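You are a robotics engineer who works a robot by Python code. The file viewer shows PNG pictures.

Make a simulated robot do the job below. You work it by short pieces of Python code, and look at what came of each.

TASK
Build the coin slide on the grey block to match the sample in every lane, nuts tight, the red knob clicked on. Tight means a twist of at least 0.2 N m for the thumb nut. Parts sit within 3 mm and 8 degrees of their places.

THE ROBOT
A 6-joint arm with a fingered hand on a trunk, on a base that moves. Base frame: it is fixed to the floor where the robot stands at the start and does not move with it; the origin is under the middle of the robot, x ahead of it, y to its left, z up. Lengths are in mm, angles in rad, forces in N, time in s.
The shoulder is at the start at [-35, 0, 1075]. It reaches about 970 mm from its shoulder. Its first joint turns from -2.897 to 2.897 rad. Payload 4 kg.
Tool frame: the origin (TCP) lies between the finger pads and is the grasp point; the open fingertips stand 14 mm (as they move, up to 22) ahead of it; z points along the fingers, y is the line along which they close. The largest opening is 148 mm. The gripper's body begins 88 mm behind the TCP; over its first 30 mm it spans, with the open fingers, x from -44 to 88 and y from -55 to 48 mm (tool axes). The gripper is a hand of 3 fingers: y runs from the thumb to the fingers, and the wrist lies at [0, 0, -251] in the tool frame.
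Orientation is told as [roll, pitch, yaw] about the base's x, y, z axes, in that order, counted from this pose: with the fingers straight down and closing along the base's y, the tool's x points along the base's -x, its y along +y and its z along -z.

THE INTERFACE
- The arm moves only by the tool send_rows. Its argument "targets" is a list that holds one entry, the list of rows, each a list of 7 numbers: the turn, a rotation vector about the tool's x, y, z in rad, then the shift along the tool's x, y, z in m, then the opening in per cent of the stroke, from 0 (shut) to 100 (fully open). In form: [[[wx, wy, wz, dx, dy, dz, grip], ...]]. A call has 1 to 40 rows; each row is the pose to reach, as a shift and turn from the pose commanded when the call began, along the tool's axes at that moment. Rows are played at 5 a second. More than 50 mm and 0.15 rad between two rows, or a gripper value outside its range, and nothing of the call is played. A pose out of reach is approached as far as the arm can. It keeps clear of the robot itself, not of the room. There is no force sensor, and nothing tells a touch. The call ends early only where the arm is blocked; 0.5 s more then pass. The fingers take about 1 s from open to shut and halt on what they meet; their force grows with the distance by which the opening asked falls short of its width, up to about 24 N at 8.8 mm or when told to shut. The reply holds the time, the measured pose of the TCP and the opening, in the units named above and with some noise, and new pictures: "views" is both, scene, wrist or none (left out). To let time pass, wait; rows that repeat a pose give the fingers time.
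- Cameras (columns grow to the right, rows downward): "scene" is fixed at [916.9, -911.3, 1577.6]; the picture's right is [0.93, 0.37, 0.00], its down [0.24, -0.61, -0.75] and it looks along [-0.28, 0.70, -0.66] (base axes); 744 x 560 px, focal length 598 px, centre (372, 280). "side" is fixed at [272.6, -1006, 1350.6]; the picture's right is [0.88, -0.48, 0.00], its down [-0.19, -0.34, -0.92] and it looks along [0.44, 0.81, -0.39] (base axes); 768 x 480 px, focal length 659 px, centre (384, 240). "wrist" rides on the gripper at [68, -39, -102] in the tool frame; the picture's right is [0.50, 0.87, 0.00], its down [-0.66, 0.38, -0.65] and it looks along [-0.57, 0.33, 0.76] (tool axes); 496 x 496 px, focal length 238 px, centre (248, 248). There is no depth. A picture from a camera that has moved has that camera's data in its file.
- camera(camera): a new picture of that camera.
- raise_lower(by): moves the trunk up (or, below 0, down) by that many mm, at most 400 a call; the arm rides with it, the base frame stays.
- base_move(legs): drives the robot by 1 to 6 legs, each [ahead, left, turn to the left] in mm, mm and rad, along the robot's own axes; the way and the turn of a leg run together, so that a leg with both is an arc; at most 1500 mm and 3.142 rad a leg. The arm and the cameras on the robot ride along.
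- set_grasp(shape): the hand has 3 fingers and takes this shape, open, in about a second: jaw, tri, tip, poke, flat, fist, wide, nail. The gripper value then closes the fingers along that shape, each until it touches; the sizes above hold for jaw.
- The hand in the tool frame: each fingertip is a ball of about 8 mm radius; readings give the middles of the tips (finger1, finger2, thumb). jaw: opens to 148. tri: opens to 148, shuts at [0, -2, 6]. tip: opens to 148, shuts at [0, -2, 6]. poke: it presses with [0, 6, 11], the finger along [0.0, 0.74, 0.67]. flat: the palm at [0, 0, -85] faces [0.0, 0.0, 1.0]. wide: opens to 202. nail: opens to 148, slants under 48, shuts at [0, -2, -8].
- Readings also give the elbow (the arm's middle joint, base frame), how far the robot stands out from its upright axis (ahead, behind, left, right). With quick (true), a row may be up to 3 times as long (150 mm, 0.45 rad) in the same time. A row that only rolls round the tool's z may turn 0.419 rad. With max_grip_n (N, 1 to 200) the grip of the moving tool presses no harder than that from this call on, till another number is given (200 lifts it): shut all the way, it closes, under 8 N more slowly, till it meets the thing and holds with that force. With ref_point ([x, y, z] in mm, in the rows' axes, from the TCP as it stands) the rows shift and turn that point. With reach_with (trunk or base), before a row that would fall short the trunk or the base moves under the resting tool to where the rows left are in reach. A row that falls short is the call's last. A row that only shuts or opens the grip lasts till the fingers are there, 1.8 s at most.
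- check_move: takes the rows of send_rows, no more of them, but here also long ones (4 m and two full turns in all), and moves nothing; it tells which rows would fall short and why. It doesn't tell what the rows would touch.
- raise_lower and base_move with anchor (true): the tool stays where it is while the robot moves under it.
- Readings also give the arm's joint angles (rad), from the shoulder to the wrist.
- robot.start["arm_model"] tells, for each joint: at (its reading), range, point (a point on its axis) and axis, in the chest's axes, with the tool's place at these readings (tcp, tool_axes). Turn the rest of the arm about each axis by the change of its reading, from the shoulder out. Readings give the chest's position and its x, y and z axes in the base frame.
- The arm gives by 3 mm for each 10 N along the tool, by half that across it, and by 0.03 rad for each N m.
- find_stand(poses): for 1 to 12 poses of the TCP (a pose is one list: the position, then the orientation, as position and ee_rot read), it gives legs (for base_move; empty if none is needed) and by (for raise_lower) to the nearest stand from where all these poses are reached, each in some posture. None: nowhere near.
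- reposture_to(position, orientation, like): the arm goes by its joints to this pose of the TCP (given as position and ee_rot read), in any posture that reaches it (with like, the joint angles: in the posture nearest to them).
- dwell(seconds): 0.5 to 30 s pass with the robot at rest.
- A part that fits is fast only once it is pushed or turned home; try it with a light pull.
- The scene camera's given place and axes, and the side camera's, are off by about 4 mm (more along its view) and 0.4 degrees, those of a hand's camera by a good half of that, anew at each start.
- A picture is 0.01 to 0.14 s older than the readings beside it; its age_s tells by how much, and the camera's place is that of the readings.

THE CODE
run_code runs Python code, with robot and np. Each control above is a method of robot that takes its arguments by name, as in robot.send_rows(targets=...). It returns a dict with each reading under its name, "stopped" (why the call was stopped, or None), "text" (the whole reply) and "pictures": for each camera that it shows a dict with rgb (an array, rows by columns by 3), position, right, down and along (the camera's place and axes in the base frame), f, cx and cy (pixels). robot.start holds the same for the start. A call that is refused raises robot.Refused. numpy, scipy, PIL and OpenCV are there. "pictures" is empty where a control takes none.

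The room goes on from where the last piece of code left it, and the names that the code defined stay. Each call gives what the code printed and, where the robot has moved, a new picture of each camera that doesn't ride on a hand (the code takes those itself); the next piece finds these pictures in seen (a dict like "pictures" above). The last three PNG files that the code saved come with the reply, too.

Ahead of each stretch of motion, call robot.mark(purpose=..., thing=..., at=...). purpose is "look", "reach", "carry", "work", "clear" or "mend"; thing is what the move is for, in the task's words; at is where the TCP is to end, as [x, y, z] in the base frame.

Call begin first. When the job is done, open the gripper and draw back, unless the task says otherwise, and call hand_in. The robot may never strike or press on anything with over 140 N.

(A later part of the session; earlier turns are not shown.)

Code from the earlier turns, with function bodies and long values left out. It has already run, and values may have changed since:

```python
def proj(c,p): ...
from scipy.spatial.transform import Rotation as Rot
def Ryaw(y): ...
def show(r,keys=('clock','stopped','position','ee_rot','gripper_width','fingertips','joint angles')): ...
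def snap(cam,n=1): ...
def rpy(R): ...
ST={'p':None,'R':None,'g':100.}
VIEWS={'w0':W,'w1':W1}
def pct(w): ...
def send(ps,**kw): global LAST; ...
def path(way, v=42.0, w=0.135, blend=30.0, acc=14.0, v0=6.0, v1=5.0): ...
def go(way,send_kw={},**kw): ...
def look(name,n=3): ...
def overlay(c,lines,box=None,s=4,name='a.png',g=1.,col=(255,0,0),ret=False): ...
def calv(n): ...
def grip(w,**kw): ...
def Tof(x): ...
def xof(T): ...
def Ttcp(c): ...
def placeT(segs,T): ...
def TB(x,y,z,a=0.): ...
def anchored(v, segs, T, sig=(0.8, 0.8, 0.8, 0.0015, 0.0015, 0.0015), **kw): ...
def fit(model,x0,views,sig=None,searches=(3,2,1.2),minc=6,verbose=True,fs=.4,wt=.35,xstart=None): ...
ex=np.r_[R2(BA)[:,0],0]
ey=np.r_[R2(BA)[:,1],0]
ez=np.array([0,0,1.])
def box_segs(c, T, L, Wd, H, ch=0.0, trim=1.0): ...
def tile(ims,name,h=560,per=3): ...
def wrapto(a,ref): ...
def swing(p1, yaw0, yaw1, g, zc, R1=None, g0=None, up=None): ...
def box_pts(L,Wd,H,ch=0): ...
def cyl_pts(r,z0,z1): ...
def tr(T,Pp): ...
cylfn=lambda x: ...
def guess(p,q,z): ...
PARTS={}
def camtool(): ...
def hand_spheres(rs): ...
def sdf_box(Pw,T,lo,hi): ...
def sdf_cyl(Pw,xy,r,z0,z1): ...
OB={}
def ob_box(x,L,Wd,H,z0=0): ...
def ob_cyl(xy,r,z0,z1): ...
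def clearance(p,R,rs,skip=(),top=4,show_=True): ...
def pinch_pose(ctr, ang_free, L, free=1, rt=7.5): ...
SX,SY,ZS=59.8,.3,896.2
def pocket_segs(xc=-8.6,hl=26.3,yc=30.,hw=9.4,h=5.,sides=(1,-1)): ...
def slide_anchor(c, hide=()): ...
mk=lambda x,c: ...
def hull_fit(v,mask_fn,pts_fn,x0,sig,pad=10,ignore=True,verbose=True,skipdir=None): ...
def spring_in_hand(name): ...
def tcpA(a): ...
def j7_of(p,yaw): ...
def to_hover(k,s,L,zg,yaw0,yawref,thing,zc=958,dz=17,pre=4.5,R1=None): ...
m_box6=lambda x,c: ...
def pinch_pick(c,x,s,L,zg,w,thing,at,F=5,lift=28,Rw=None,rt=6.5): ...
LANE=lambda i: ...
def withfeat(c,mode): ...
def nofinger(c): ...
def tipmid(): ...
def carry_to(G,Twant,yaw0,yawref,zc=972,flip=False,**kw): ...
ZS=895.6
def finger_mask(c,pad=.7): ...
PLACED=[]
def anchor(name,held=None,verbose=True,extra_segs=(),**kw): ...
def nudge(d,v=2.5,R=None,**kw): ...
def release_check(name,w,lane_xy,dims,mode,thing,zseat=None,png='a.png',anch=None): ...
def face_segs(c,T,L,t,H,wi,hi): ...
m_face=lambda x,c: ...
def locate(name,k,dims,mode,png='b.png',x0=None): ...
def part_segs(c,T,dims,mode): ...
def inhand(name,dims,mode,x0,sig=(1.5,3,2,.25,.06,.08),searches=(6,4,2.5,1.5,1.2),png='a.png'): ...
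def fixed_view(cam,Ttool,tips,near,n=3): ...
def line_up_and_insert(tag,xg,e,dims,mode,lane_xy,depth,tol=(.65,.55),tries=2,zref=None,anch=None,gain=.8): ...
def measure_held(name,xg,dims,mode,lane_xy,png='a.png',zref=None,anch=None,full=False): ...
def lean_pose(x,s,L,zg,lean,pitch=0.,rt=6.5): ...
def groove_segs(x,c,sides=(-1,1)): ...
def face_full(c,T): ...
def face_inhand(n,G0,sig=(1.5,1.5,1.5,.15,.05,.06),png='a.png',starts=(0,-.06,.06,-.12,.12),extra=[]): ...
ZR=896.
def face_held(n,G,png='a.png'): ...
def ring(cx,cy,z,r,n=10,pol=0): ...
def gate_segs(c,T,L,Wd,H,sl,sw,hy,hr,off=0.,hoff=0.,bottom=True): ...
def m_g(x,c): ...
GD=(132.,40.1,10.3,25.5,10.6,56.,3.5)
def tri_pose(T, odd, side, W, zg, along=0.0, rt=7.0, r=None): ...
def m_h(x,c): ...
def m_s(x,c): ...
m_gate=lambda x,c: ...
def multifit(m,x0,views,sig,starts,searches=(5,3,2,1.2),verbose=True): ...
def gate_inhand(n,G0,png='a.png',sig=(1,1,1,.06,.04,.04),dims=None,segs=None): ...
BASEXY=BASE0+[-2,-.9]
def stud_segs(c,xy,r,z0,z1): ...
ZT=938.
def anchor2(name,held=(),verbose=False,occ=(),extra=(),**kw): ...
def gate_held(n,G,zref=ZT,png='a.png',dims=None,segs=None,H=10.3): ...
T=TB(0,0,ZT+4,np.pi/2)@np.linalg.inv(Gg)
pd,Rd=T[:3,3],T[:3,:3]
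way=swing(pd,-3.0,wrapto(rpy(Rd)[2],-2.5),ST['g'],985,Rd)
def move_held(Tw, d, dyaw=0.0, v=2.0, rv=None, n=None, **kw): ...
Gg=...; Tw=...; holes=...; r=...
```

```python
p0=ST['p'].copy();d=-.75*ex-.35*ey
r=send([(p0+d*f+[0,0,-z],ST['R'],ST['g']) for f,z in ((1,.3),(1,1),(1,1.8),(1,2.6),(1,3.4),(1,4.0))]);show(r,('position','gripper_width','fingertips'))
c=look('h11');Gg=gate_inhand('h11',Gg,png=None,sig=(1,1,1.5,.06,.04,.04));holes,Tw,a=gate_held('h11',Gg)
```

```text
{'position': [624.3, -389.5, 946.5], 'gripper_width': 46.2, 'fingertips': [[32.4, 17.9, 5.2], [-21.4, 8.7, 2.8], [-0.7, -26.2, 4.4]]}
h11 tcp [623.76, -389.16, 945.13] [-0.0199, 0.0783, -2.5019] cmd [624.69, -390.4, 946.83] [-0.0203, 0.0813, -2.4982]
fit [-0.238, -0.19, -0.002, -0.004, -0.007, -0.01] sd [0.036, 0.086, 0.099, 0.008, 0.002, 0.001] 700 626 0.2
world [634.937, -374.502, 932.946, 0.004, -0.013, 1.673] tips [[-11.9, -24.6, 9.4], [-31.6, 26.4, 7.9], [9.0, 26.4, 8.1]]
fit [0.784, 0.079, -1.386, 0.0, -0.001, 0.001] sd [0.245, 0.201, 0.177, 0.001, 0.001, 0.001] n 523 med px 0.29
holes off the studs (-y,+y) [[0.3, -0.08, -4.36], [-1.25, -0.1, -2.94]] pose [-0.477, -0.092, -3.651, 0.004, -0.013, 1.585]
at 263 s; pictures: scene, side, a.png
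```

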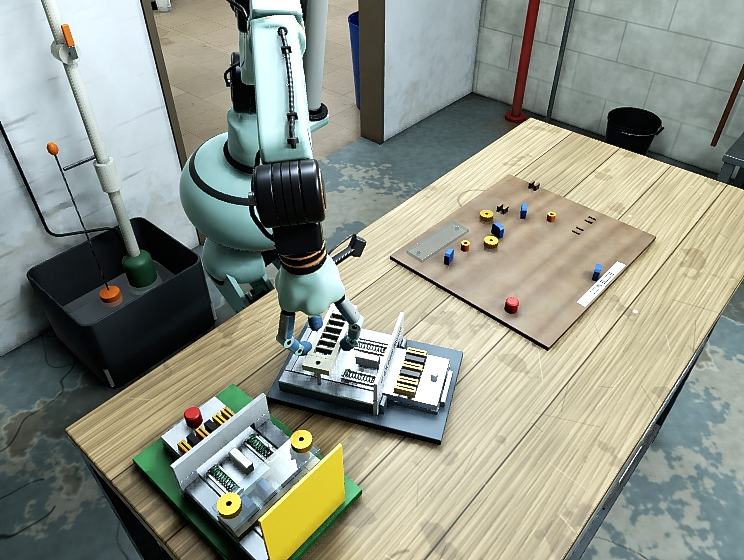

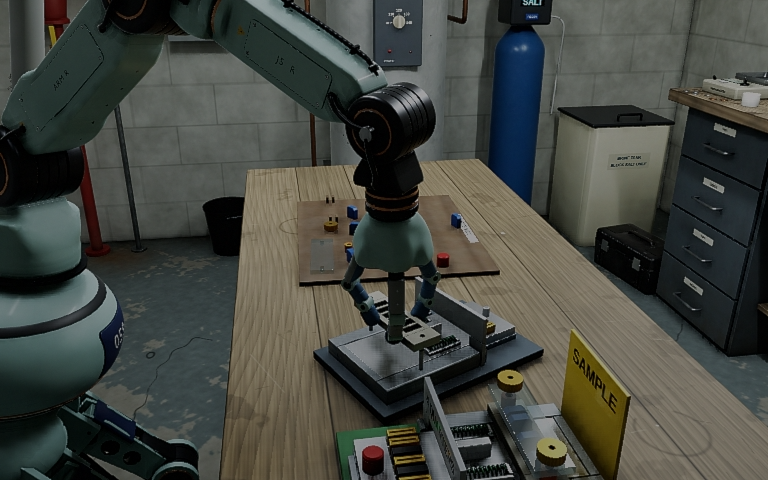

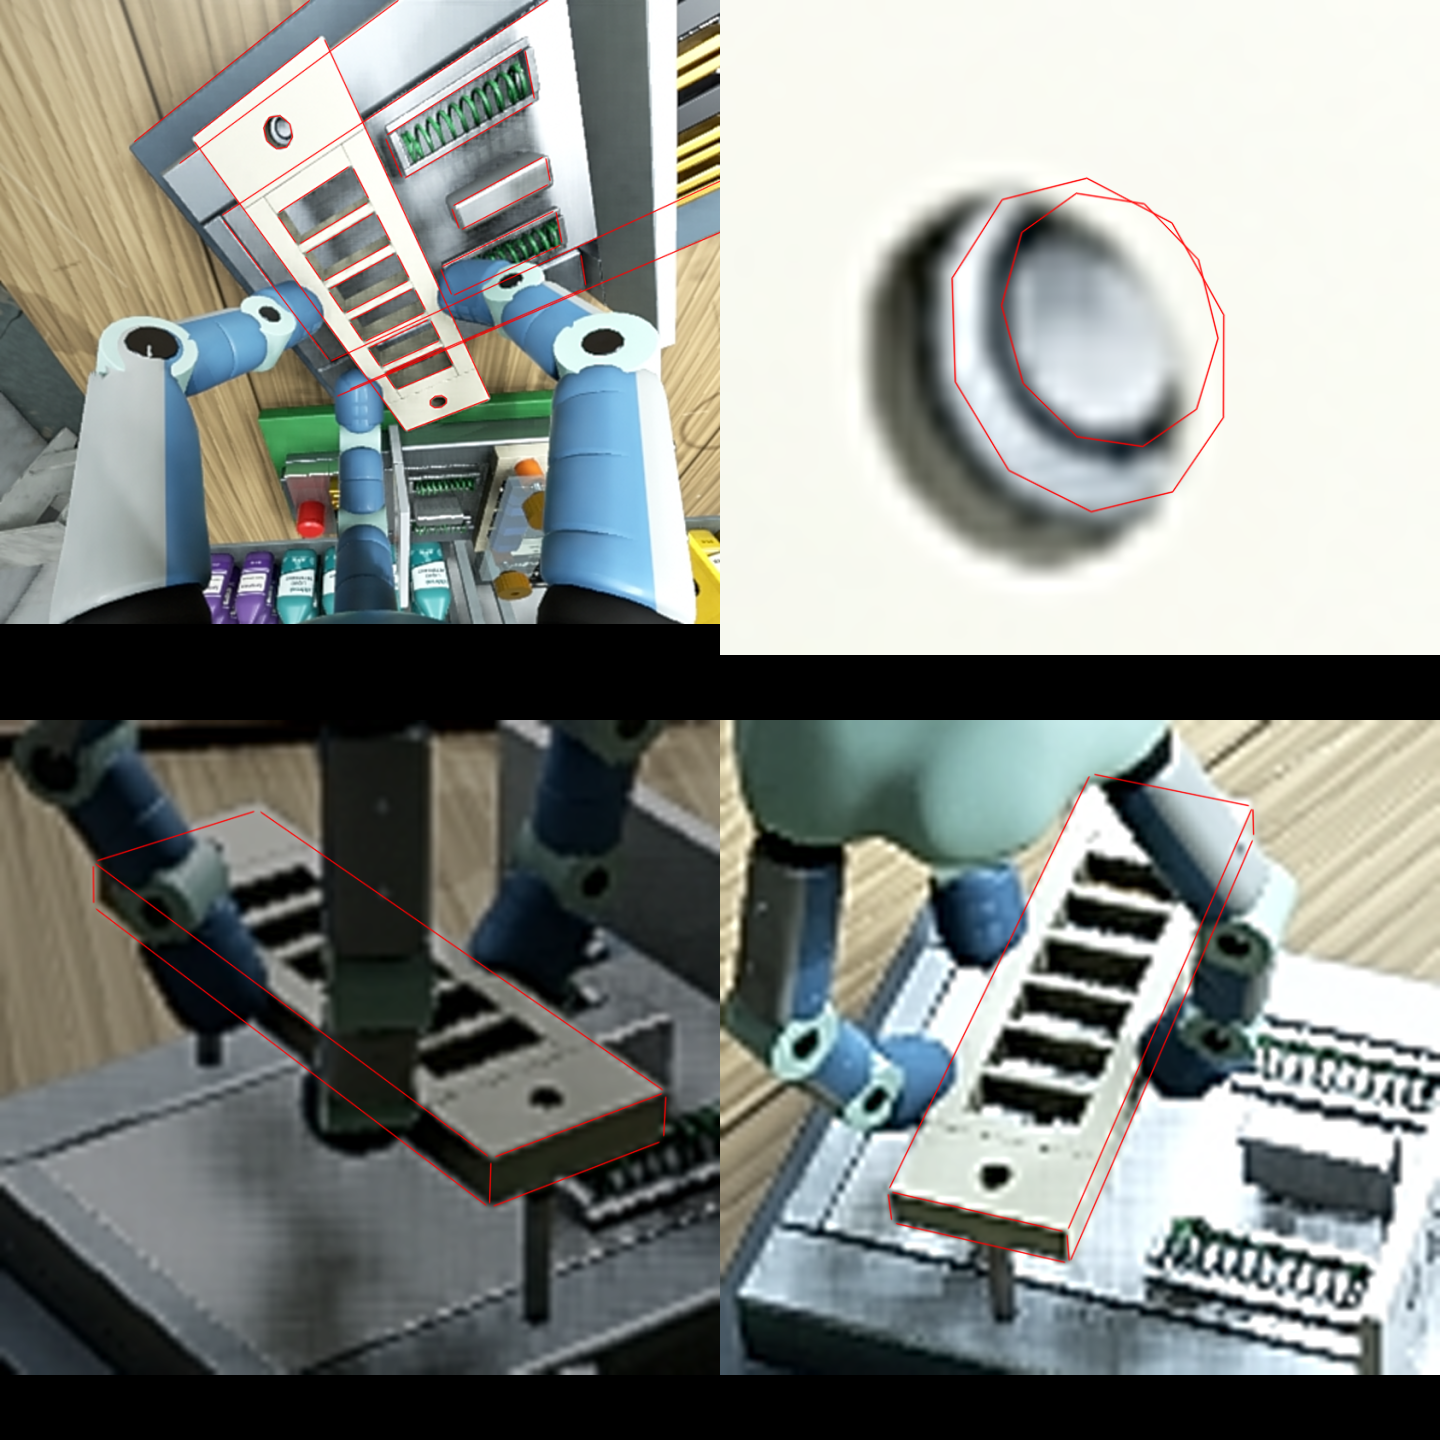

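```python
Tt=tcpA(a);z0=Tw[2,3]
for dz in (0,2,4,6,8):
    p=Tt[:3,3]+[0,0,ZR+dz-z0];print(dz,end=' ');clearance(p,Tt[:3,:3],[37,24,26],top=3,show_=True);print('  open',end=' ');clearance(p,Tt[:3,:3],39.5,top=3)
r=move_held(Tw,[.3,0,-17],-.005,v=4.);show(r,('position','gripper_width','fingertips'))
c=look('h12');Gg=gate_inhand('h12',Gg,png=None,sig=(1,1,1.5,.06,.04,.04));holes,Tw,a=gate_held('h12',Gg,zref=ZR)
```

```text
0 [(-3.2, 'slide', 'f2'), (1.2, 'rim-1', 'f1'), (1.3, 'handle', 'f1')]
  open [(-5.4, 'rail-1', 'f2'), (-2.8, 'slide', 'f2'), (0.2, 'handle', 'f1')]
2 [(-1.2, 'slide', 'f2'), (1.9, 'handle', 'f1'), (2.3, 'rim-1', 'f1')]
  open [(-3.4, 'rail-1', 'f2'), (-1.3, 'slide', 'f2'), (0.8, 'handle', 'f1')]
4 [(0.8, 'slide', 'f2'), (2.7, 'handle', 'f1'), (3.6, 'rim-1', 'f1')]
  open [(-1.4, 'rail-1', 'f2'), (0.5, 'slide', 'f2'), (1.6, 'handle', 'f1')]
6 [(2.8, 'slide', 'f2'), (3.5, 'handle', 'f1'), (5.1, 'rim-1', 'f1')]
  open [(0.6, 'rail-1', 'f2'), (1.9, 'handle', 'f1'), (2.3, 'slide', 'f2')]
8 [(4.1, 'handle', 'f1'), (4.8, 'slide', 'f2'), (5.9, 'spring-1', 'f1')]
  open [(2.6, 'handle', 'f1'), (2.6, 'rail-1', 'f2'), (4.2, 'slide', 'f2')]
{'position': [622.5, -390.7, 928.8], 'gripper_width': 46.9, 'fingertips': [[32.4, 17.9, 5.2], [-21.4, 8.7, 2.8], [-0.7, -26.2, 4.4]]}
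h12 tcp [622.91, -388.99, 928.47] [-0.0172, 0.0778, -2.5029] cmd [624.91, -390.32, 929.83] [-0.0203, 0.0813, -2.5032]
fit [-0.018, 0.104, 0.059, 0.007, 0.012, 0.0] sd [0.037, 0.086, 0.097, 0.009, 0.003, 0.001] 702 624 0.19
world [634.015, -374.412, 916.316, 0.01, 0.002, 1.672] tips [[-11.9, -24.6, 9.4], [-31.6, 26.3, 7.2], [9.0, 26.4, 7.9]]
fit [-0.014, 0.142, -0.632, -0.002, -0.001, 0.001] sd [0.235, 0.187, 0.152, 0.001, 0.001, 0.001] n 532 med px 0.32
holes off the studs (-y,+y) [[0.04, 0.21, 20.83], [-1.35, 0.2, 20.88]] pose [-0.656, 0.205, 20.857, 0.011, -0.0, 1.583]
at 265 s; pictures: scene, side, a.png
```

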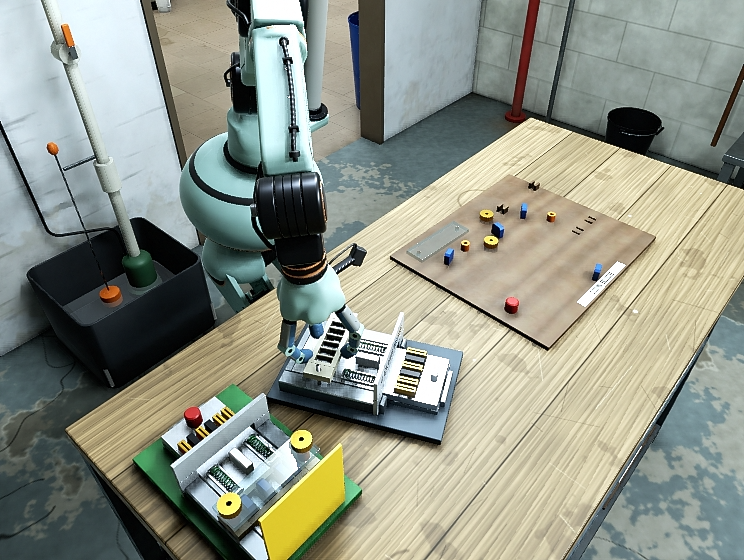

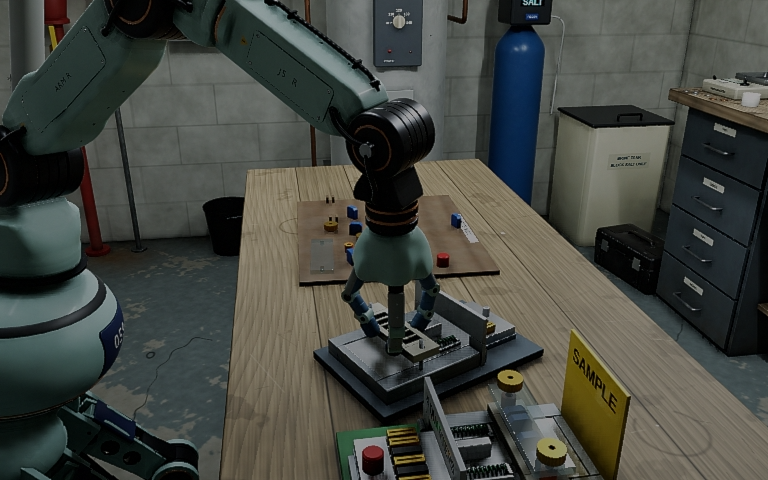

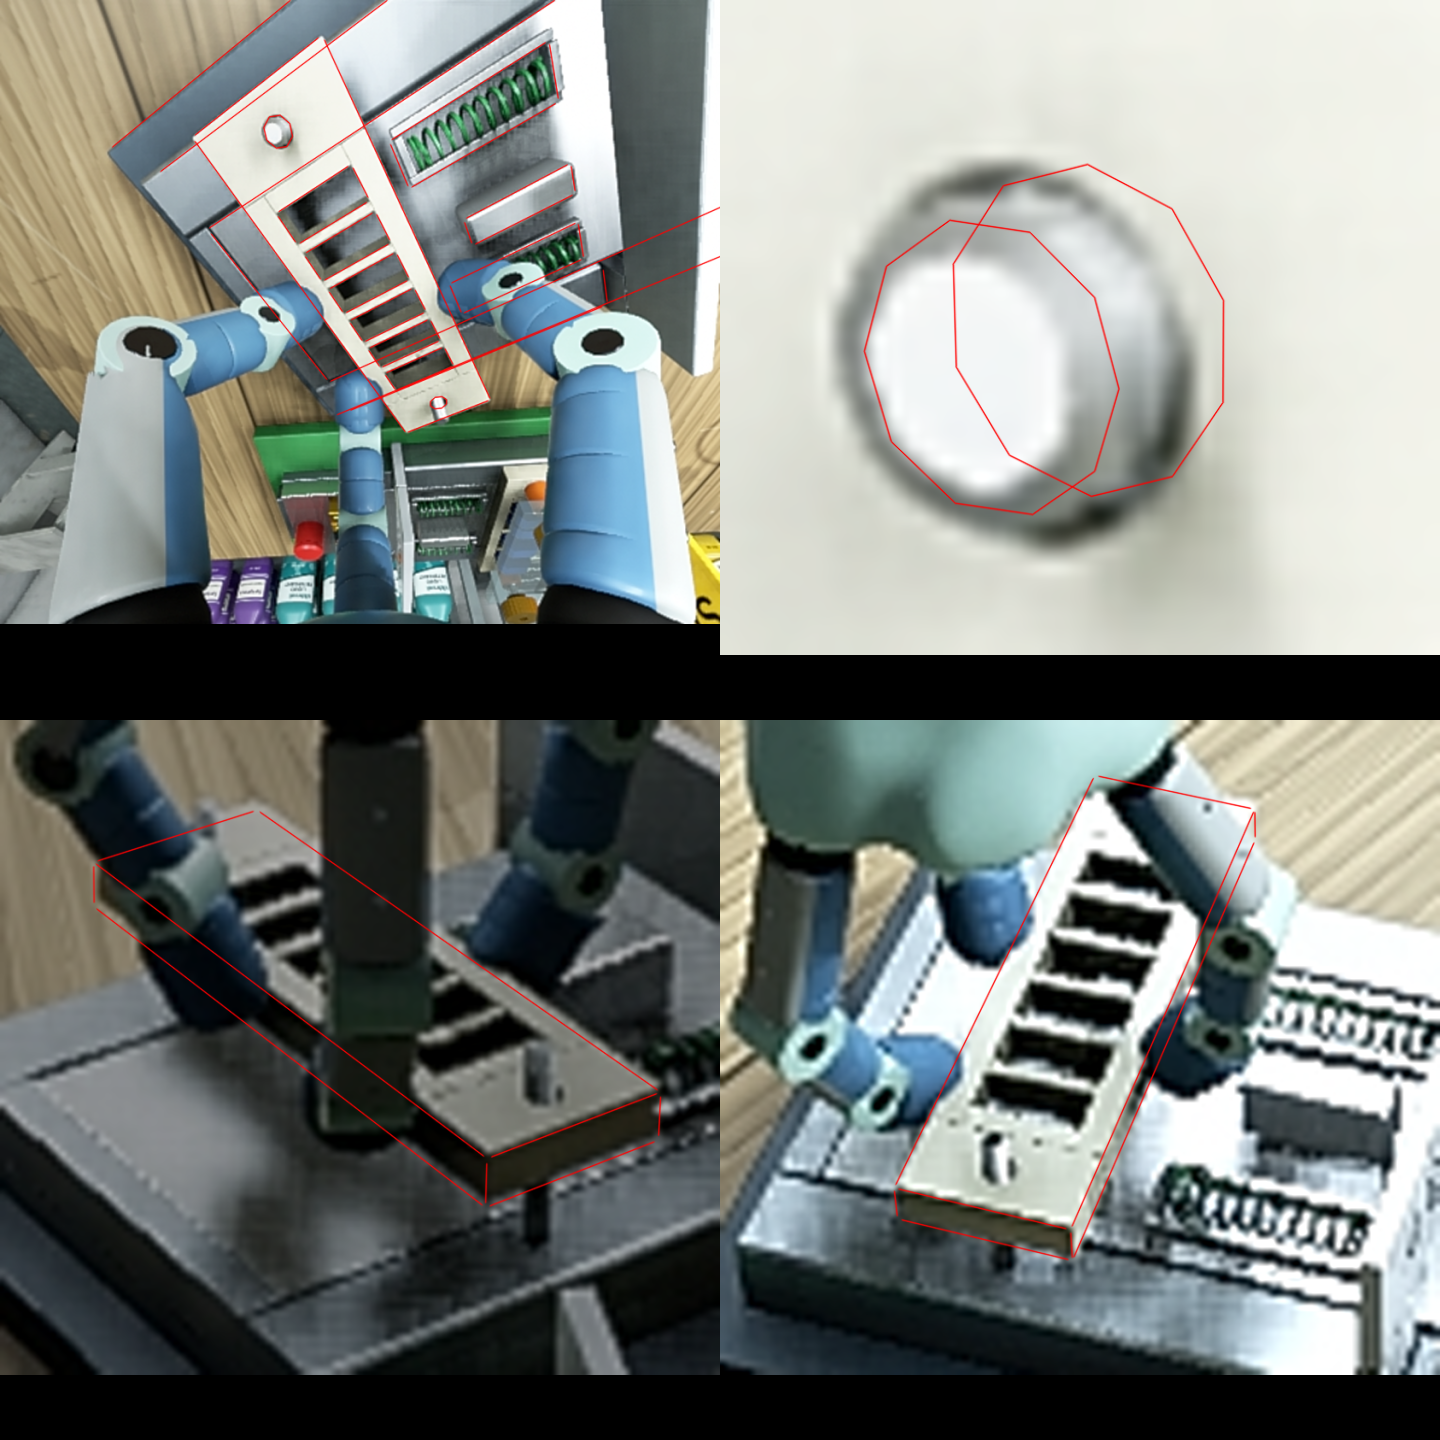

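```python
r=move_held(Tw,[.4,0,-15.5],0,v=4.,views='none');show(r,('position','gripper_width','fingertips'))
robot.mark(purpose='clear',thing='gate',at=(ST['p']+[0,0,60]).round(1).tolist())
r=grip(63);show(r,('position','gripper_width','fingertips'))
c=look('h13');G0=np.linalg.inv(Ttcp(c))@TB(0,0,ZR,np.pi/2);Gg=gate_inhand('h13',G0,png=None,sig=(1.5,1.5,2,.03,.02,.02));holes,Tw,a=gate_held('h13',Gg,zref=ZR)
```

```text
{'position': [623.7, -389.7, 915.4], 'gripper_width': 46.1, 'fingertips': [[32.4, 17.9, 5.2], [-21.4, 8.7, 2.8], [-0.7, -26.2, 4.4]]}
{'position': [624.8, -390.0, 913.6], 'gripper_width': 63.4, 'fingertips': [[34.8, 19.7, 5.6], [-34.1, 19.0, 5.9], [0.1, -39.7, 6.0]]}
h13 tcp [624.32, -390.52, 913.66] [-0.0201, 0.076, -2.5007] cmd [625.3, -390.29, 914.33] [-0.0203, 0.0813, -2.5032]
fit [-1.099, -0.739, 1.534, -0.016, 0.007, 0.008] sd [0.052, 0.081, 0.114, 0.008, 0.003, 0.001] 709 551 0.21
world [635.332, -375.48, 897.534, -0.016, 0.007, 1.667] tips [[-12.5, -28.0, 12.3], [-47.5, 31.2, 7.4], [20.3, 32.4, 11.6]]
fit [0.78, -1.037, 0.666, -0.003, -0.002, 0.001] sd [0.226, 0.16, 0.133, 0.001, 0.001, 0.001] n 578 med px 0.33
holes off the studs (-y,+y) [[0.21, 0.35, 1.0], [-0.57, 0.35, 0.52]] pose [-0.178, 0.353, 0.76, -0.014, 0.004, 1.578]
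at 267 s; pictures: scene, side, a.png
```

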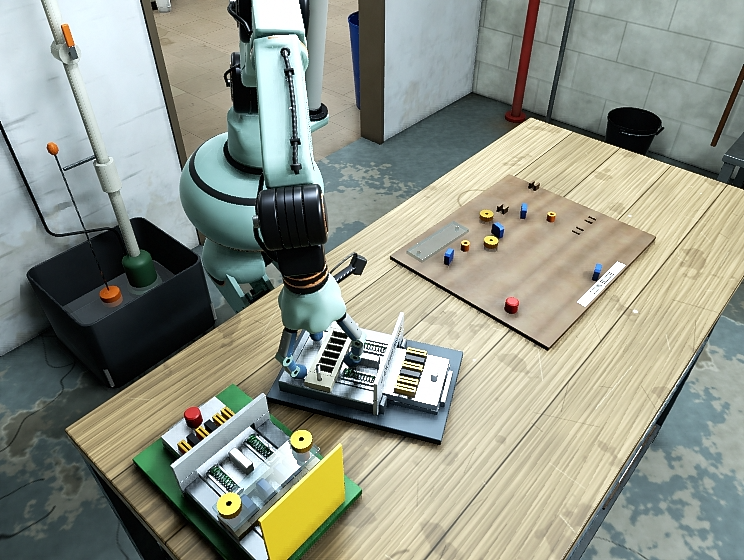

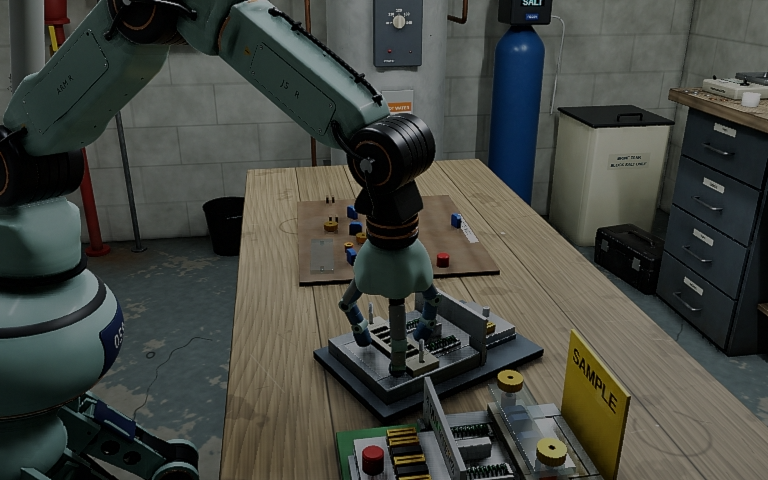

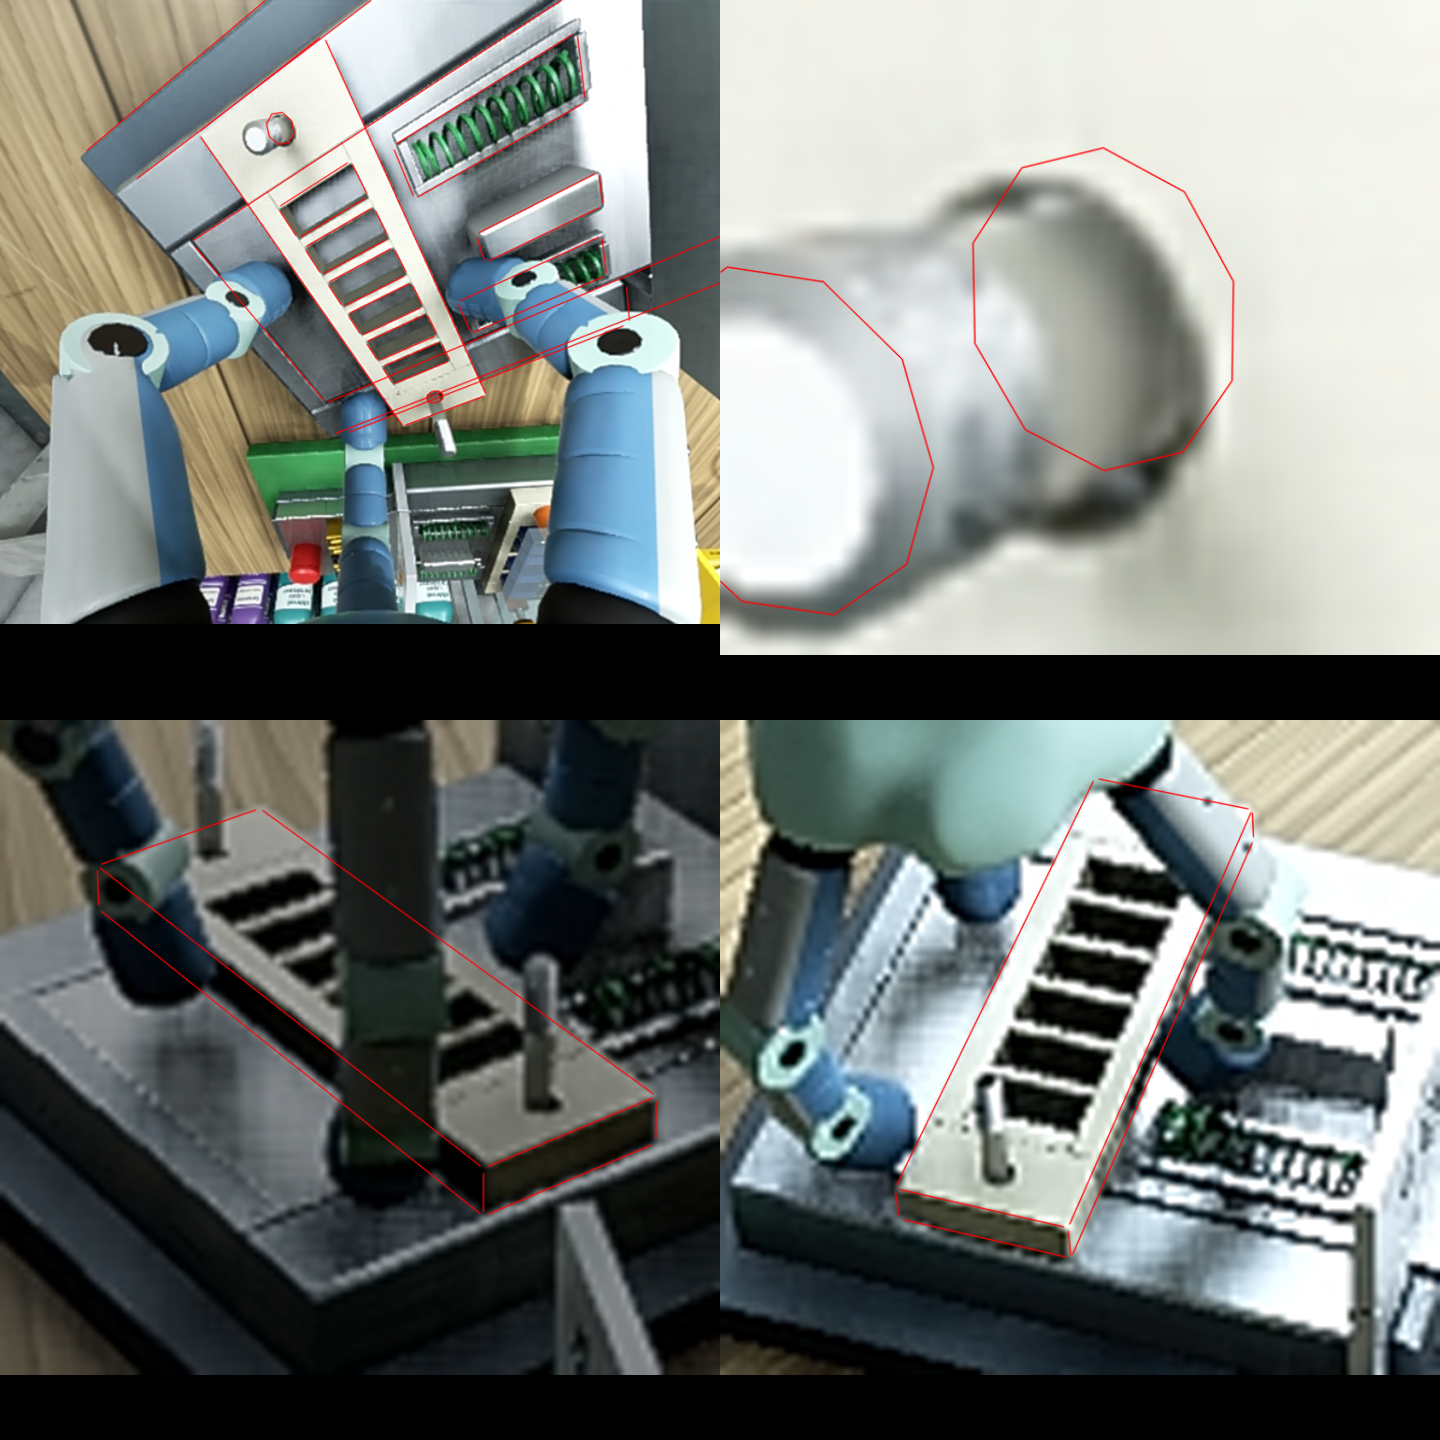

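```python
ZG0=896.6;ZGT=ZG0+10.3
OB['gate']=ob_box(xof(TB(0,0,ZG0,np.pi/2)),132,40,10.3)
PAWL=(24.,9.4,24.,4.6);SLOT=lambda i:(0.,(i-3.5)*14)
for k in ('pawlA','pawlB','pawlC','pawlD'):
    x=PARTS[k]
    for n in ('h1','h2','g1','g2','e1','f1'):
        cc=calv(n);u,v=proj(cc,x[:3]+[0,0,12]);
        if 10<u<486 and 10<v<486 and not finger_mask(cc)[int(v),int(u)]: print(k,n,round(u),round(v),round(np.linalg.norm(cc['position']-x[:3])),end=' | ')
    print()
    for s in (1,-1):
        pg,yw,rc=pinch_pose([*x[:2],893.5],x[5]+s*np.pi/2,24,free=2,rt=6.5);yw=wrapto(yw,-2.2);print('  ',s,round(yw,2),round(j7_of(pg,yw),2),round(np.linalg.norm(pg[:2]-BASEXY)),end=' ');clearance(pg,Ryaw(yw),rc+4.5,skip=(k,'board'),top=3)
for i,s,lean in ((1,1,0),(2,1,0),(4,1,0),(6,-1,.3)):
    for dep in (4,7):
        x5=xof(TB(*SLOT(i),ZGT-dep));p,R,rc,yw=lean_pose(x5,s,24,ZGT-dep+22,lean,0);p=p+R[:,1]*3.5;print(i,dep,end=' ');clearance(p,R,[19.5,19.5,16],top=3);print('     open',end=' ');clearance(p,R,24,top=3)
    OB['P%d'%i]=ob_box(xof(TB(*SLOT(i),ZS)),24,9.4,24)
for i in (1,2,4,6): del OB['P%d'%i]
```

```text
pawlA h1 215 376 423 | pawlA h2 213 408 410 | pawlA g1 170 332 388 | 
   1 -1.6 -0.34 475 [(5.5, 'cover', 'th'), (6.7, 'spA', 'f1'), (43.0, 'nutA', 'f1')]
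   -1 -4.75 2.81 495 [(12.1, 'cover', 'f2'), (13.0, 'spA', 'f2'), (52.6, 'nutA', 'th')]
pawlB h1 167 337 328 | pawlB g1 219 288 293 | pawlB g2 214 310 274 | pawlB e1 29 125 248 | pawlB f1 334 293 230 | 
   1 -3.79 2.1 532 [(5.4, 'nutA', 'f1'), (11.5, 'nutB', 'f2'), (24.5, 'pawlC', 'th')]
   -1 -0.64 -1.07 521 [(-1.6, 'nutA', 'th'), (6.2, 'nutB', 'f1'), (18.2, 'spA', 'th')]
pawlC g1 261 234 236 | pawlC f1 428 210 200 | 
   1 -1.37 -0.17 549 [(17.6, 'nutB', 'th'), (37.7, 'spB', 'f2'), (55.8, 'pawlB', 'th')]
   -1 -4.51 2.97 571 [(0.3, 'spB', 'th'), (43.9, 'nutB', 'f1'), (45.3, 'pawlB', 'f1')]
pawlD h1 322 269 230 | pawlD h2 338 310 205 | 
   1 -1.72 -0.04 714 [(118.8, 'nutA', 'th'), (120.8, 'spB', 'cam'), (121.5, 'pawlB', 'th')]
   -1 -4.86 3.1 735 [(123.6, 'knob', 'f1'), (129.3, 'spB', 'f2'), (159.4, 'pawlC', 'f2')]
1 4 [(4.0, 'gate', 'f1'), (9.4, 'spring-1', 'f1'), (12.2, 'rim-1', 'f1')]
     open [(4.0, 'gate', 'th'), (8.2, 'spring-1', 'f1'), (11.3, 'rim-1', 'f1')]
1 7 [(1.0, 'gate', 'f1'), (7.1, 'spring-1', 'f1'), (9.4, 'rim-1', 'f1')]
     open [(1.0, 'gate', 'th'), (5.8, 'spring-1', 'f1'), (8.4, 'rim-1', 'f1')]
2 4 [(0.0, 'P1', 'f1'), (4.0, 'gate', 'f1'), (8.7, 'spring-1', 'f1')]
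     open [(1.9, 'P1', 'f1'), (4.0, 'gate', 'th'), (6.8, 'spring-1', 'f1')]
2 7 [(-0.4, 'P1', 'f1'), (1.0, 'gate', 'f1'), (6.0, 'spring-1', 'f1')]
     open [(1.0, 'gate', 'th'), (1.9, 'P1', 'f1'), (4.1, 'spring-1', 'f1')]
4 4 [(-4.6, 'stud1', 'th'), (4.0, 'gate', 'f1'), (9.4, 'handle', 'f1')]
     open [(-10.1, 'stud1', 'th'), (4.0, 'gate', 'th'), (6.9, 'handle', 'f1')]
4 7 [(-4.6, 'stud1', 'th'), (1.0, 'gate', 'f1'), (7.3, 'handle', 'f1')]
     open [(-10.6, 'stud1', 'th'), (1.0, 'gate', 'th'), (5.2, 'handle', 'f1')]
6 4 [(-1.7, 'P4', 'th'), (3.3, 'gate', 'f1'), (8.5, 'spring1', 'f2')]
     open [(0.6, 'P4', 'th'), (2.6, 'gate', 'f1'), (6.6, 'spring1', 'f2')]
6 7 [(-4.7, 'P4', 'th'), (0.3, 'gate', 'f1'), (6.0, 'spring1', 'f2')]
     open [(-2.4, 'P4', 'th'), (-0.3, 'gate', 'f1'), (4.3, 'spring1', 'f2')]
at 267 s; pictures: none, as the robot has not moved
```

```python
import itertools
def ob_pawl(T):
    def f(Pw):
        q=tr(np.linalg.inv(T),Pw);d=sdf_box(Pw,T,[-12,-4.7,0],[12,4.7,24]);return np.maximum(d,(abs(q[:,0])+q[:,2]-(12+24-4.6))/np.sqrt(2))
    return f
keep={k:OB[k] for k in ('gate','stud1','stud-1','handle','face','spring1','spring-1')};OBs=dict(OB)
tab={}
for i in (1,2,4,6):
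    others=[j for j in (1,2,4,6) if j!=i]
    for nP in range(4):
        for P_ in itertools.combinations(others,nP):
            OB.clear();OB.update(keep);OB.update({'P%d'%j:ob_pawl(TB(*SLOT(j),ZS)) for j in P_})
            for s in (1,-1):
                for lean in (0,.15,.3,.42):
                    dep=3.5;x5=xof(TB(*SLOT(i),ZGT-dep));p,R,rc,yw=lean_pose(x5,s,24,ZGT-dep+22,lean,0);p=p+R[:,1]*3.5
                    c1=clearance(p,R,[19.5,19.5,16],show_=False)[0];c2=clearance(p,R,23,show_=False)[0]
                    tab[(i,P_,s,lean)]=min(c1,c2)
OB.clear();OB.update(OBs)
res=[]
for order in itertools.permutations((1,2,4,6)):
    plan=[]
    for n,i in enumerate(order):
        P_=tuple(sorted(order[:n]));opts=[(min(tab[(i,P_,s,l)][0],1.5)-l*.5,i,s,l,tab[(i,P_,s,l)]) for s in (1,-1) for l in (0,.15,.3,.42)];plan.append(max(opts))
    res.append((round(sum(p[0] for p in plan),2),[p[1:] for p in plan]))
res.sort(reverse=True)
for r_ in res[:8]: print(r_)
```

```text
(5.58, [(6, -1, 0, (4.5, 'gate', 'f1')), (4, -1, 0, (4.2, 'stud-1', 'th')), (2, 1, 0.42, (1.5, 'P4', 'th')), (1, 1, 0.42, (1.8, 'P2', 'th'))])
(5.58, [(6, -1, 0, (4.5, 'gate', 'f1')), (2, 1, 0, (4.5, 'gate', 'f1')), (4, 1, 0.42, (1.5, 'P6', 'th')), (1, 1, 0.42, (1.8, 'P2', 'th'))])
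(5.58, [(6, -1, 0, (4.5, 'gate', 'f1')), (2, 1, 0, (4.5, 'gate', 'f1')), (1, 1, 0.42, (1.8, 'P2', 'th')), (4, 1, 0.42, (1.5, 'P6', 'th'))])
(5.58, [(2, 1, 0, (4.5, 'gate', 'f1')), (6, -1, 0, (4.5, 'gate', 'f1')), (4, 1, 0.42, (1.5, 'P6', 'th')), (1, 1, 0.42, (1.8, 'P2', 'th'))])
(5.58, [(2, 1, 0, (4.5, 'gate', 'f1')), (6, -1, 0, (4.5, 'gate', 'f1')), (1, 1, 0.42, (1.8, 'P2', 'th')), (4, 1, 0.42, (1.5, 'P6', 'th'))])
(5.58, [(2, 1, 0, (4.5, 'gate', 'f1')), (1, 1, 0.42, (1.8, 'P2', 'th')), (6, -1, 0, (4.5, 'gate', 'f1')), (4, 1, 0.42, (1.5, 'P6', 'th'))])
(5.43, [(2, 1, 0, (4.5, 'gate', 'f1')), (4, 1, 0.3, (1.9, 'stud1', 'th')), (6, -1, 0.42, (1.5, 'P4', 'th')), (1, 1, 0.42, (1.8, 'P2', 'th'))])
(5.43, [(2, 1, 0, (4.5, 'gate', 'f1')), (4, 1, 0.3, (1.9, 'stud1', 'th')), (1, 1, 0.42, (1.8, 'P2', 'th')), (6, -1, 0.42, (1.5, 'P4', 'th'))])
at 267 s; pictures: none, as the robot has not moved
```

```python
x=PARTS['pawlB'];pg,yw,rc=pinch_pose([*x[:2],892.5],x[5]+np.pi/2,24,free=2,rt=7.);yw=wrapto(yw,-3.7)
way=swing(pg+[0,0,20],-2.5,yw,pct(2*(rc+4-8)),985);ps=path(way,v1=3)
print(len(ps),sorted(clearance(p,R,g*1.48/2+8,skip=('slide','gate','handle','rim-1','spring-1','rail-1'),show_=False)[0] for p,R,g in ps)[:4])
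yaw=to_hover('pawlB',1,24,892.5,-2.5,-3.7,'pawl for lane 1',zc=985,dz=20,pre=4)
c=look('i1');x=locate('i1','pawlB',PAWL,'blue')
cw=withfeat(calv('i1'),'blue')
xx=fit(lambda x,c:box_segs(c,Tof(x[:6]),*x[6:10]),list(x)+list(PAWL),[cw],sig=[2,2,.5,0,0,.05,1,1,1,1],searches=(3,2,1.2))
u,v=proj(cw,x[:3]+[0,0,12]);tile([overlay(cw,[],box=(u-40,v-45,u+40,v+40),s=9,ret=True,g=.7),overlay(cw,[[P,Q] for P,Q,p in box_segs(cw,Tof(xx[:6]),*xx[6:10]) if p is not None],box=(u-40,v-45,u+40,v+40),s=9,ret=True,g=.7),overlay(cw,[],box=(0,0,496,420),s=2,ret=True)],'b.png',h=640,per=3)
```

```text
20 [(8.3, 'pawlB', 'f2'), (10.7, 'pawlB', 'f1'), (13.2, 'pawlB', 'f2'), (18.1, 'stud-1', 'f2')]
{'clock': 271.3, 'stopped': None, 'position': [797.1, 56.2, 913.8], 'ee_rot': [0.002, 0.001, 2.5], 'gripper_width': 33.8, 'fingertips': [[21.9, 13.1, 6.2], [-22.0, 12.6, 6.8], [-0.2, -26.5, 6.0]], 'joint angles': [-0.229, 0.443, 0.0, 1.674, -0.054, 0.86, 2.182]}
i1 tcp [796.08, 56.52, 912.04] [0.0028, 0.0025, 2.498] cmd [796.85, 55.61, 912.5] [0.0, 0.0, 2.4982]
pawlB [789.097, 48.246, 870.132, 0.0, 0.0, -0.623] n 73 41 0.4
b.png box 234 176 297 254 scale 7
fit [788.566, 48.114, 870.181, 0.0, 0.0, -0.609, 24.339, 10.242, 24.071, 3.997] sd [0.515, 0.176, 0.491, 0.0, 0.0, 0.018, 0.514, 0.359, 0.614, 0.309] n 82 med px 0.27
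at 271 s; pictures: scene, side, b.png
```

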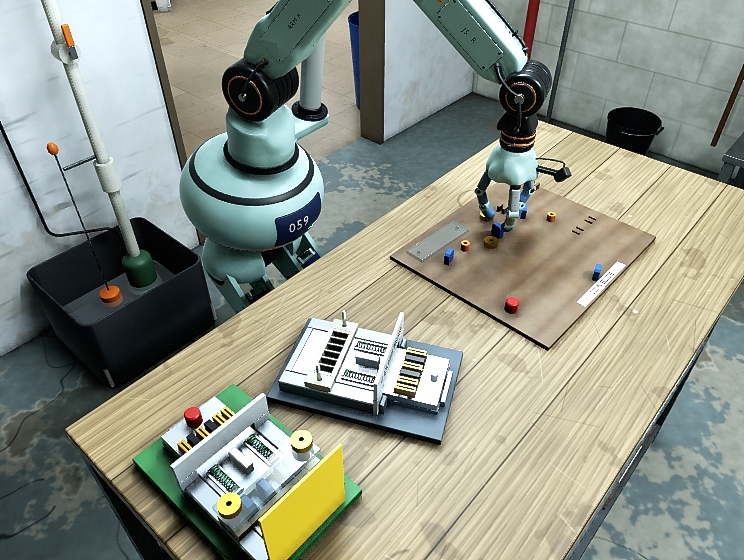

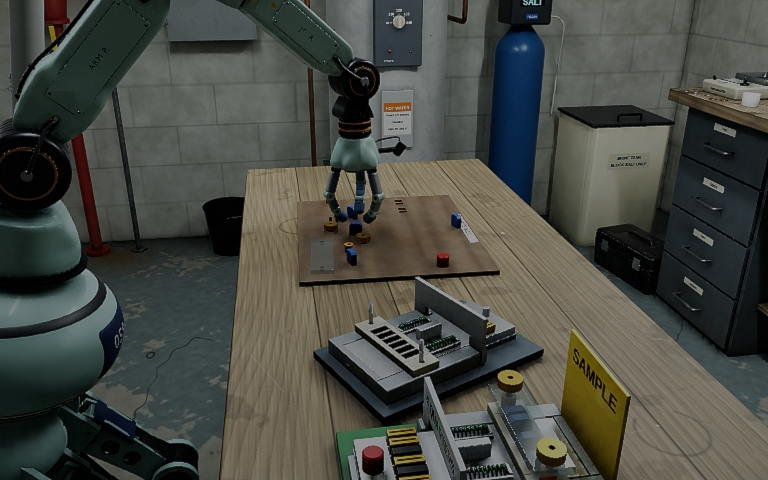

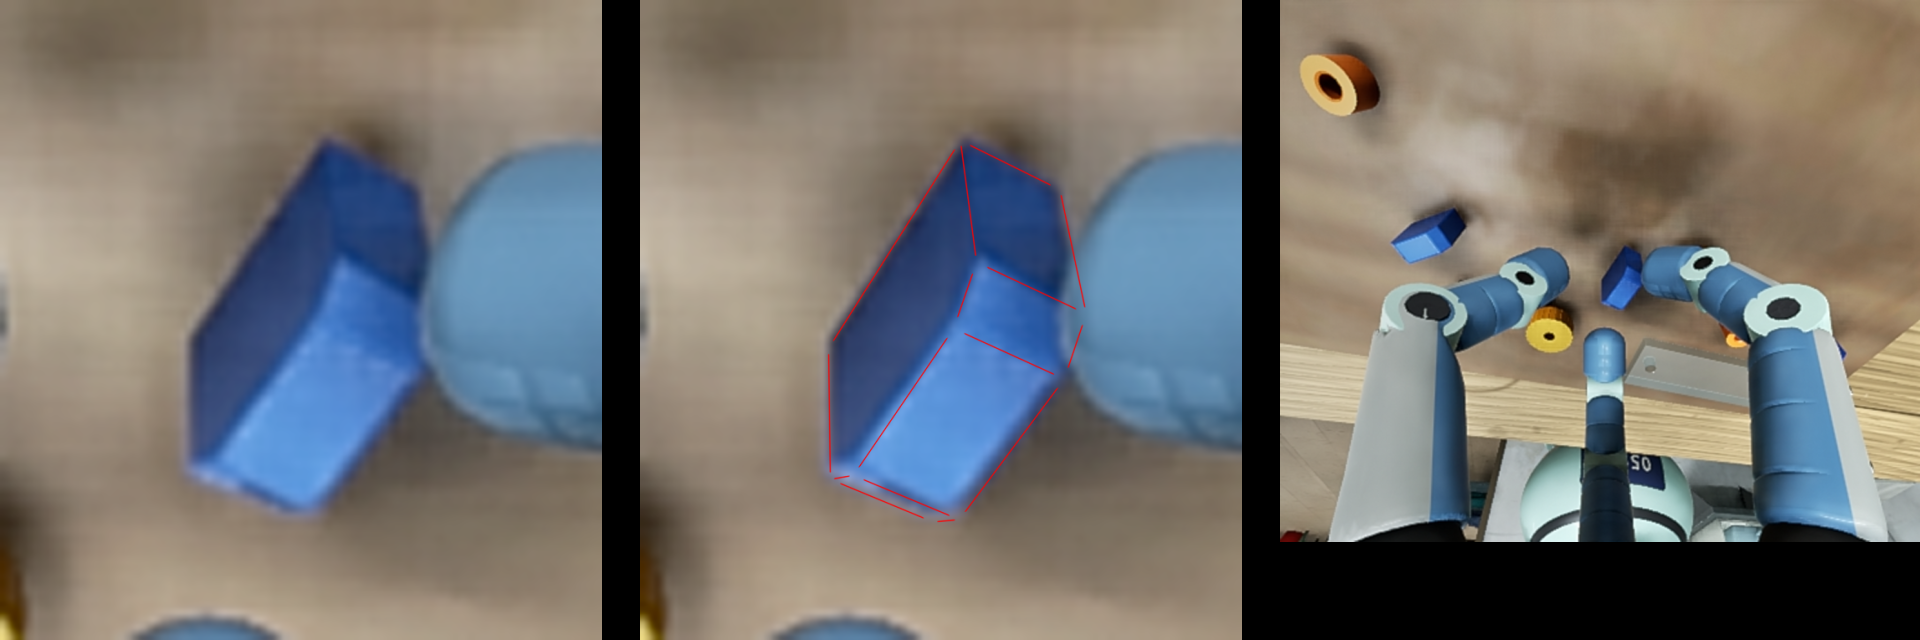

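```python
_wf=withfeat
def withfeat(c,mode):
    if mode=='lum':
        d=dict(c);f=(c['rgbf'] if 'rgbf' in c else c['rgb']).astype(np.float32);y=f@np.array([.299,.587,.114],np.float32)
        ch=(f[...,2]-f[...,1])/(f[...,2]+f[...,1]+20);d['feat']=np.dstack([np.sqrt(y)*24,ch*90]).astype(np.float32);return d
    return _wf(c,mode)
cw=withfeat(calv('i1'),'lum')
xx=multifit(lambda x,c:box_segs(c,Tof(x[:6]),*x[6:10]),np.r_[x,PAWL],[cw],[2,2,.3,0,0,.05,1,1,1,1],[np.zeros(10),np.r_[np.zeros(9),-.8]],searches=(2.5,2,1.2))
u,v=proj(cw,x[:3]+[0,0,12]);g_=dict(cw);g_['rgb']=np.repeat(np.clip(cw['feat'][...,:1]*.8,0,255).astype(np.uint8),3,2)
tile([overlay(g_,[],box=(u-40,v-45,u+40,v+40),s=9,ret=True),overlay(g_,[[P,Q] for P,Q,p in box_segs(cw,Tof(xx[:6]),*xx[6:10]) if p is not None],box=(u-40,v-45,u+40,v+40),s=9,ret=True)],'b.png',h=760,per=2)
pg,yw,rc=pinch_pose([*xx[:2],892.5],xx[5]+np.pi/2,24,free=2,rt=6.5);clearance(pg,Ryaw(yw),rc+4,skip=('pawlB','board'))
```

```text
fit [789.08, 48.348, 870.129, 0.0, 0.0, -0.633, 24.02, 9.5, 23.77, 4.228] sd [0.401, 0.155, 0.298, 0.0, 0.0, 0.018, 0.523, 0.318, 0.532, 0.339] 77 67 0.16
[(5.7, 'nutA', 'f1'), (9.9, 'nutB', 'f2'), (22.8, 'pawlC', 'th'), (35.7, 'cover', 'f2')]
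at 271 s; pictures: b.png
```

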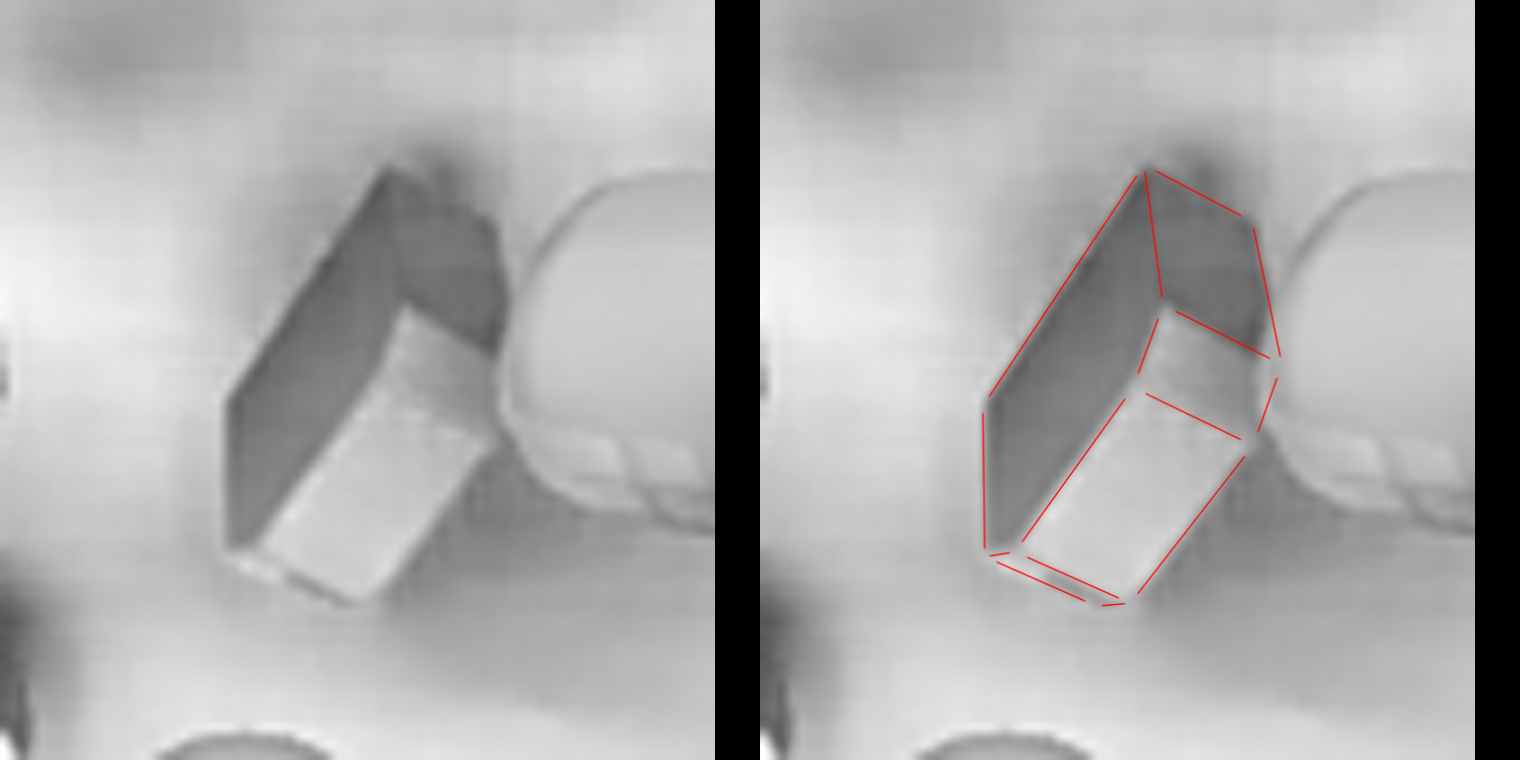

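```python
PAWL=(24.,9.4,23.9,4.2);x=xx[:6]
pinch_pick(c,x,1,24,892.5,20,'pawl for lane 1',TB(*SLOT(1),ZGT+16)[:3,3])
del OB['pawlB']
look('i2');G,xg=inhand('i2',PAWL,'lum',[0,6.5,-20.5,0,0,0],sig=(.5,3,2,.25,.03,.08))
```

```text
{'position': [794.8, 56.4, 893.6], 'fingertips': [[21.9, 13.1, 6.2], [-22.0, 12.6, 6.8], [-0.2, -26.5, 6.0]]}
{'gripper_width': 21.1, 'fingertips': [[19.4, 9.1, 6.4], [-19.4, 8.7, 6.6], [-0.2, -17.4, 6.0]]}
{'clock': 275.2, 'stopped': None, 'position': [796.7, 56.5, 920.9], 'ee_rot': [-0.005, -0.004, 2.507], 'gripper_width': 19.5, 'fingertips': [[17.7, 9.0, 7.6], [-17.5, 9.4, 6.8], [-0.2, -17.4, 6.0]], 'joint angles': [-0.225, 0.431, 0.0, 1.669, -0.042, 0.88, 2.161]}
i2 tcp [795.27, 57.17, 921.52] [-0.0033, -0.0037, 2.5059] cmd [796.17, 56.05, 920.96] [-0.0028, -0.0025, 2.5086]
in hand [-0.055, 7.088, -21.151, 0.007, -0.006, 0.025] [0.444, 0.31, 0.723, 0.014, 0.02, 0.014] 78 57 0.21
a.png box 229 189 296 274 scale 8
at 275 s; pictures: scene, side, a.png
```

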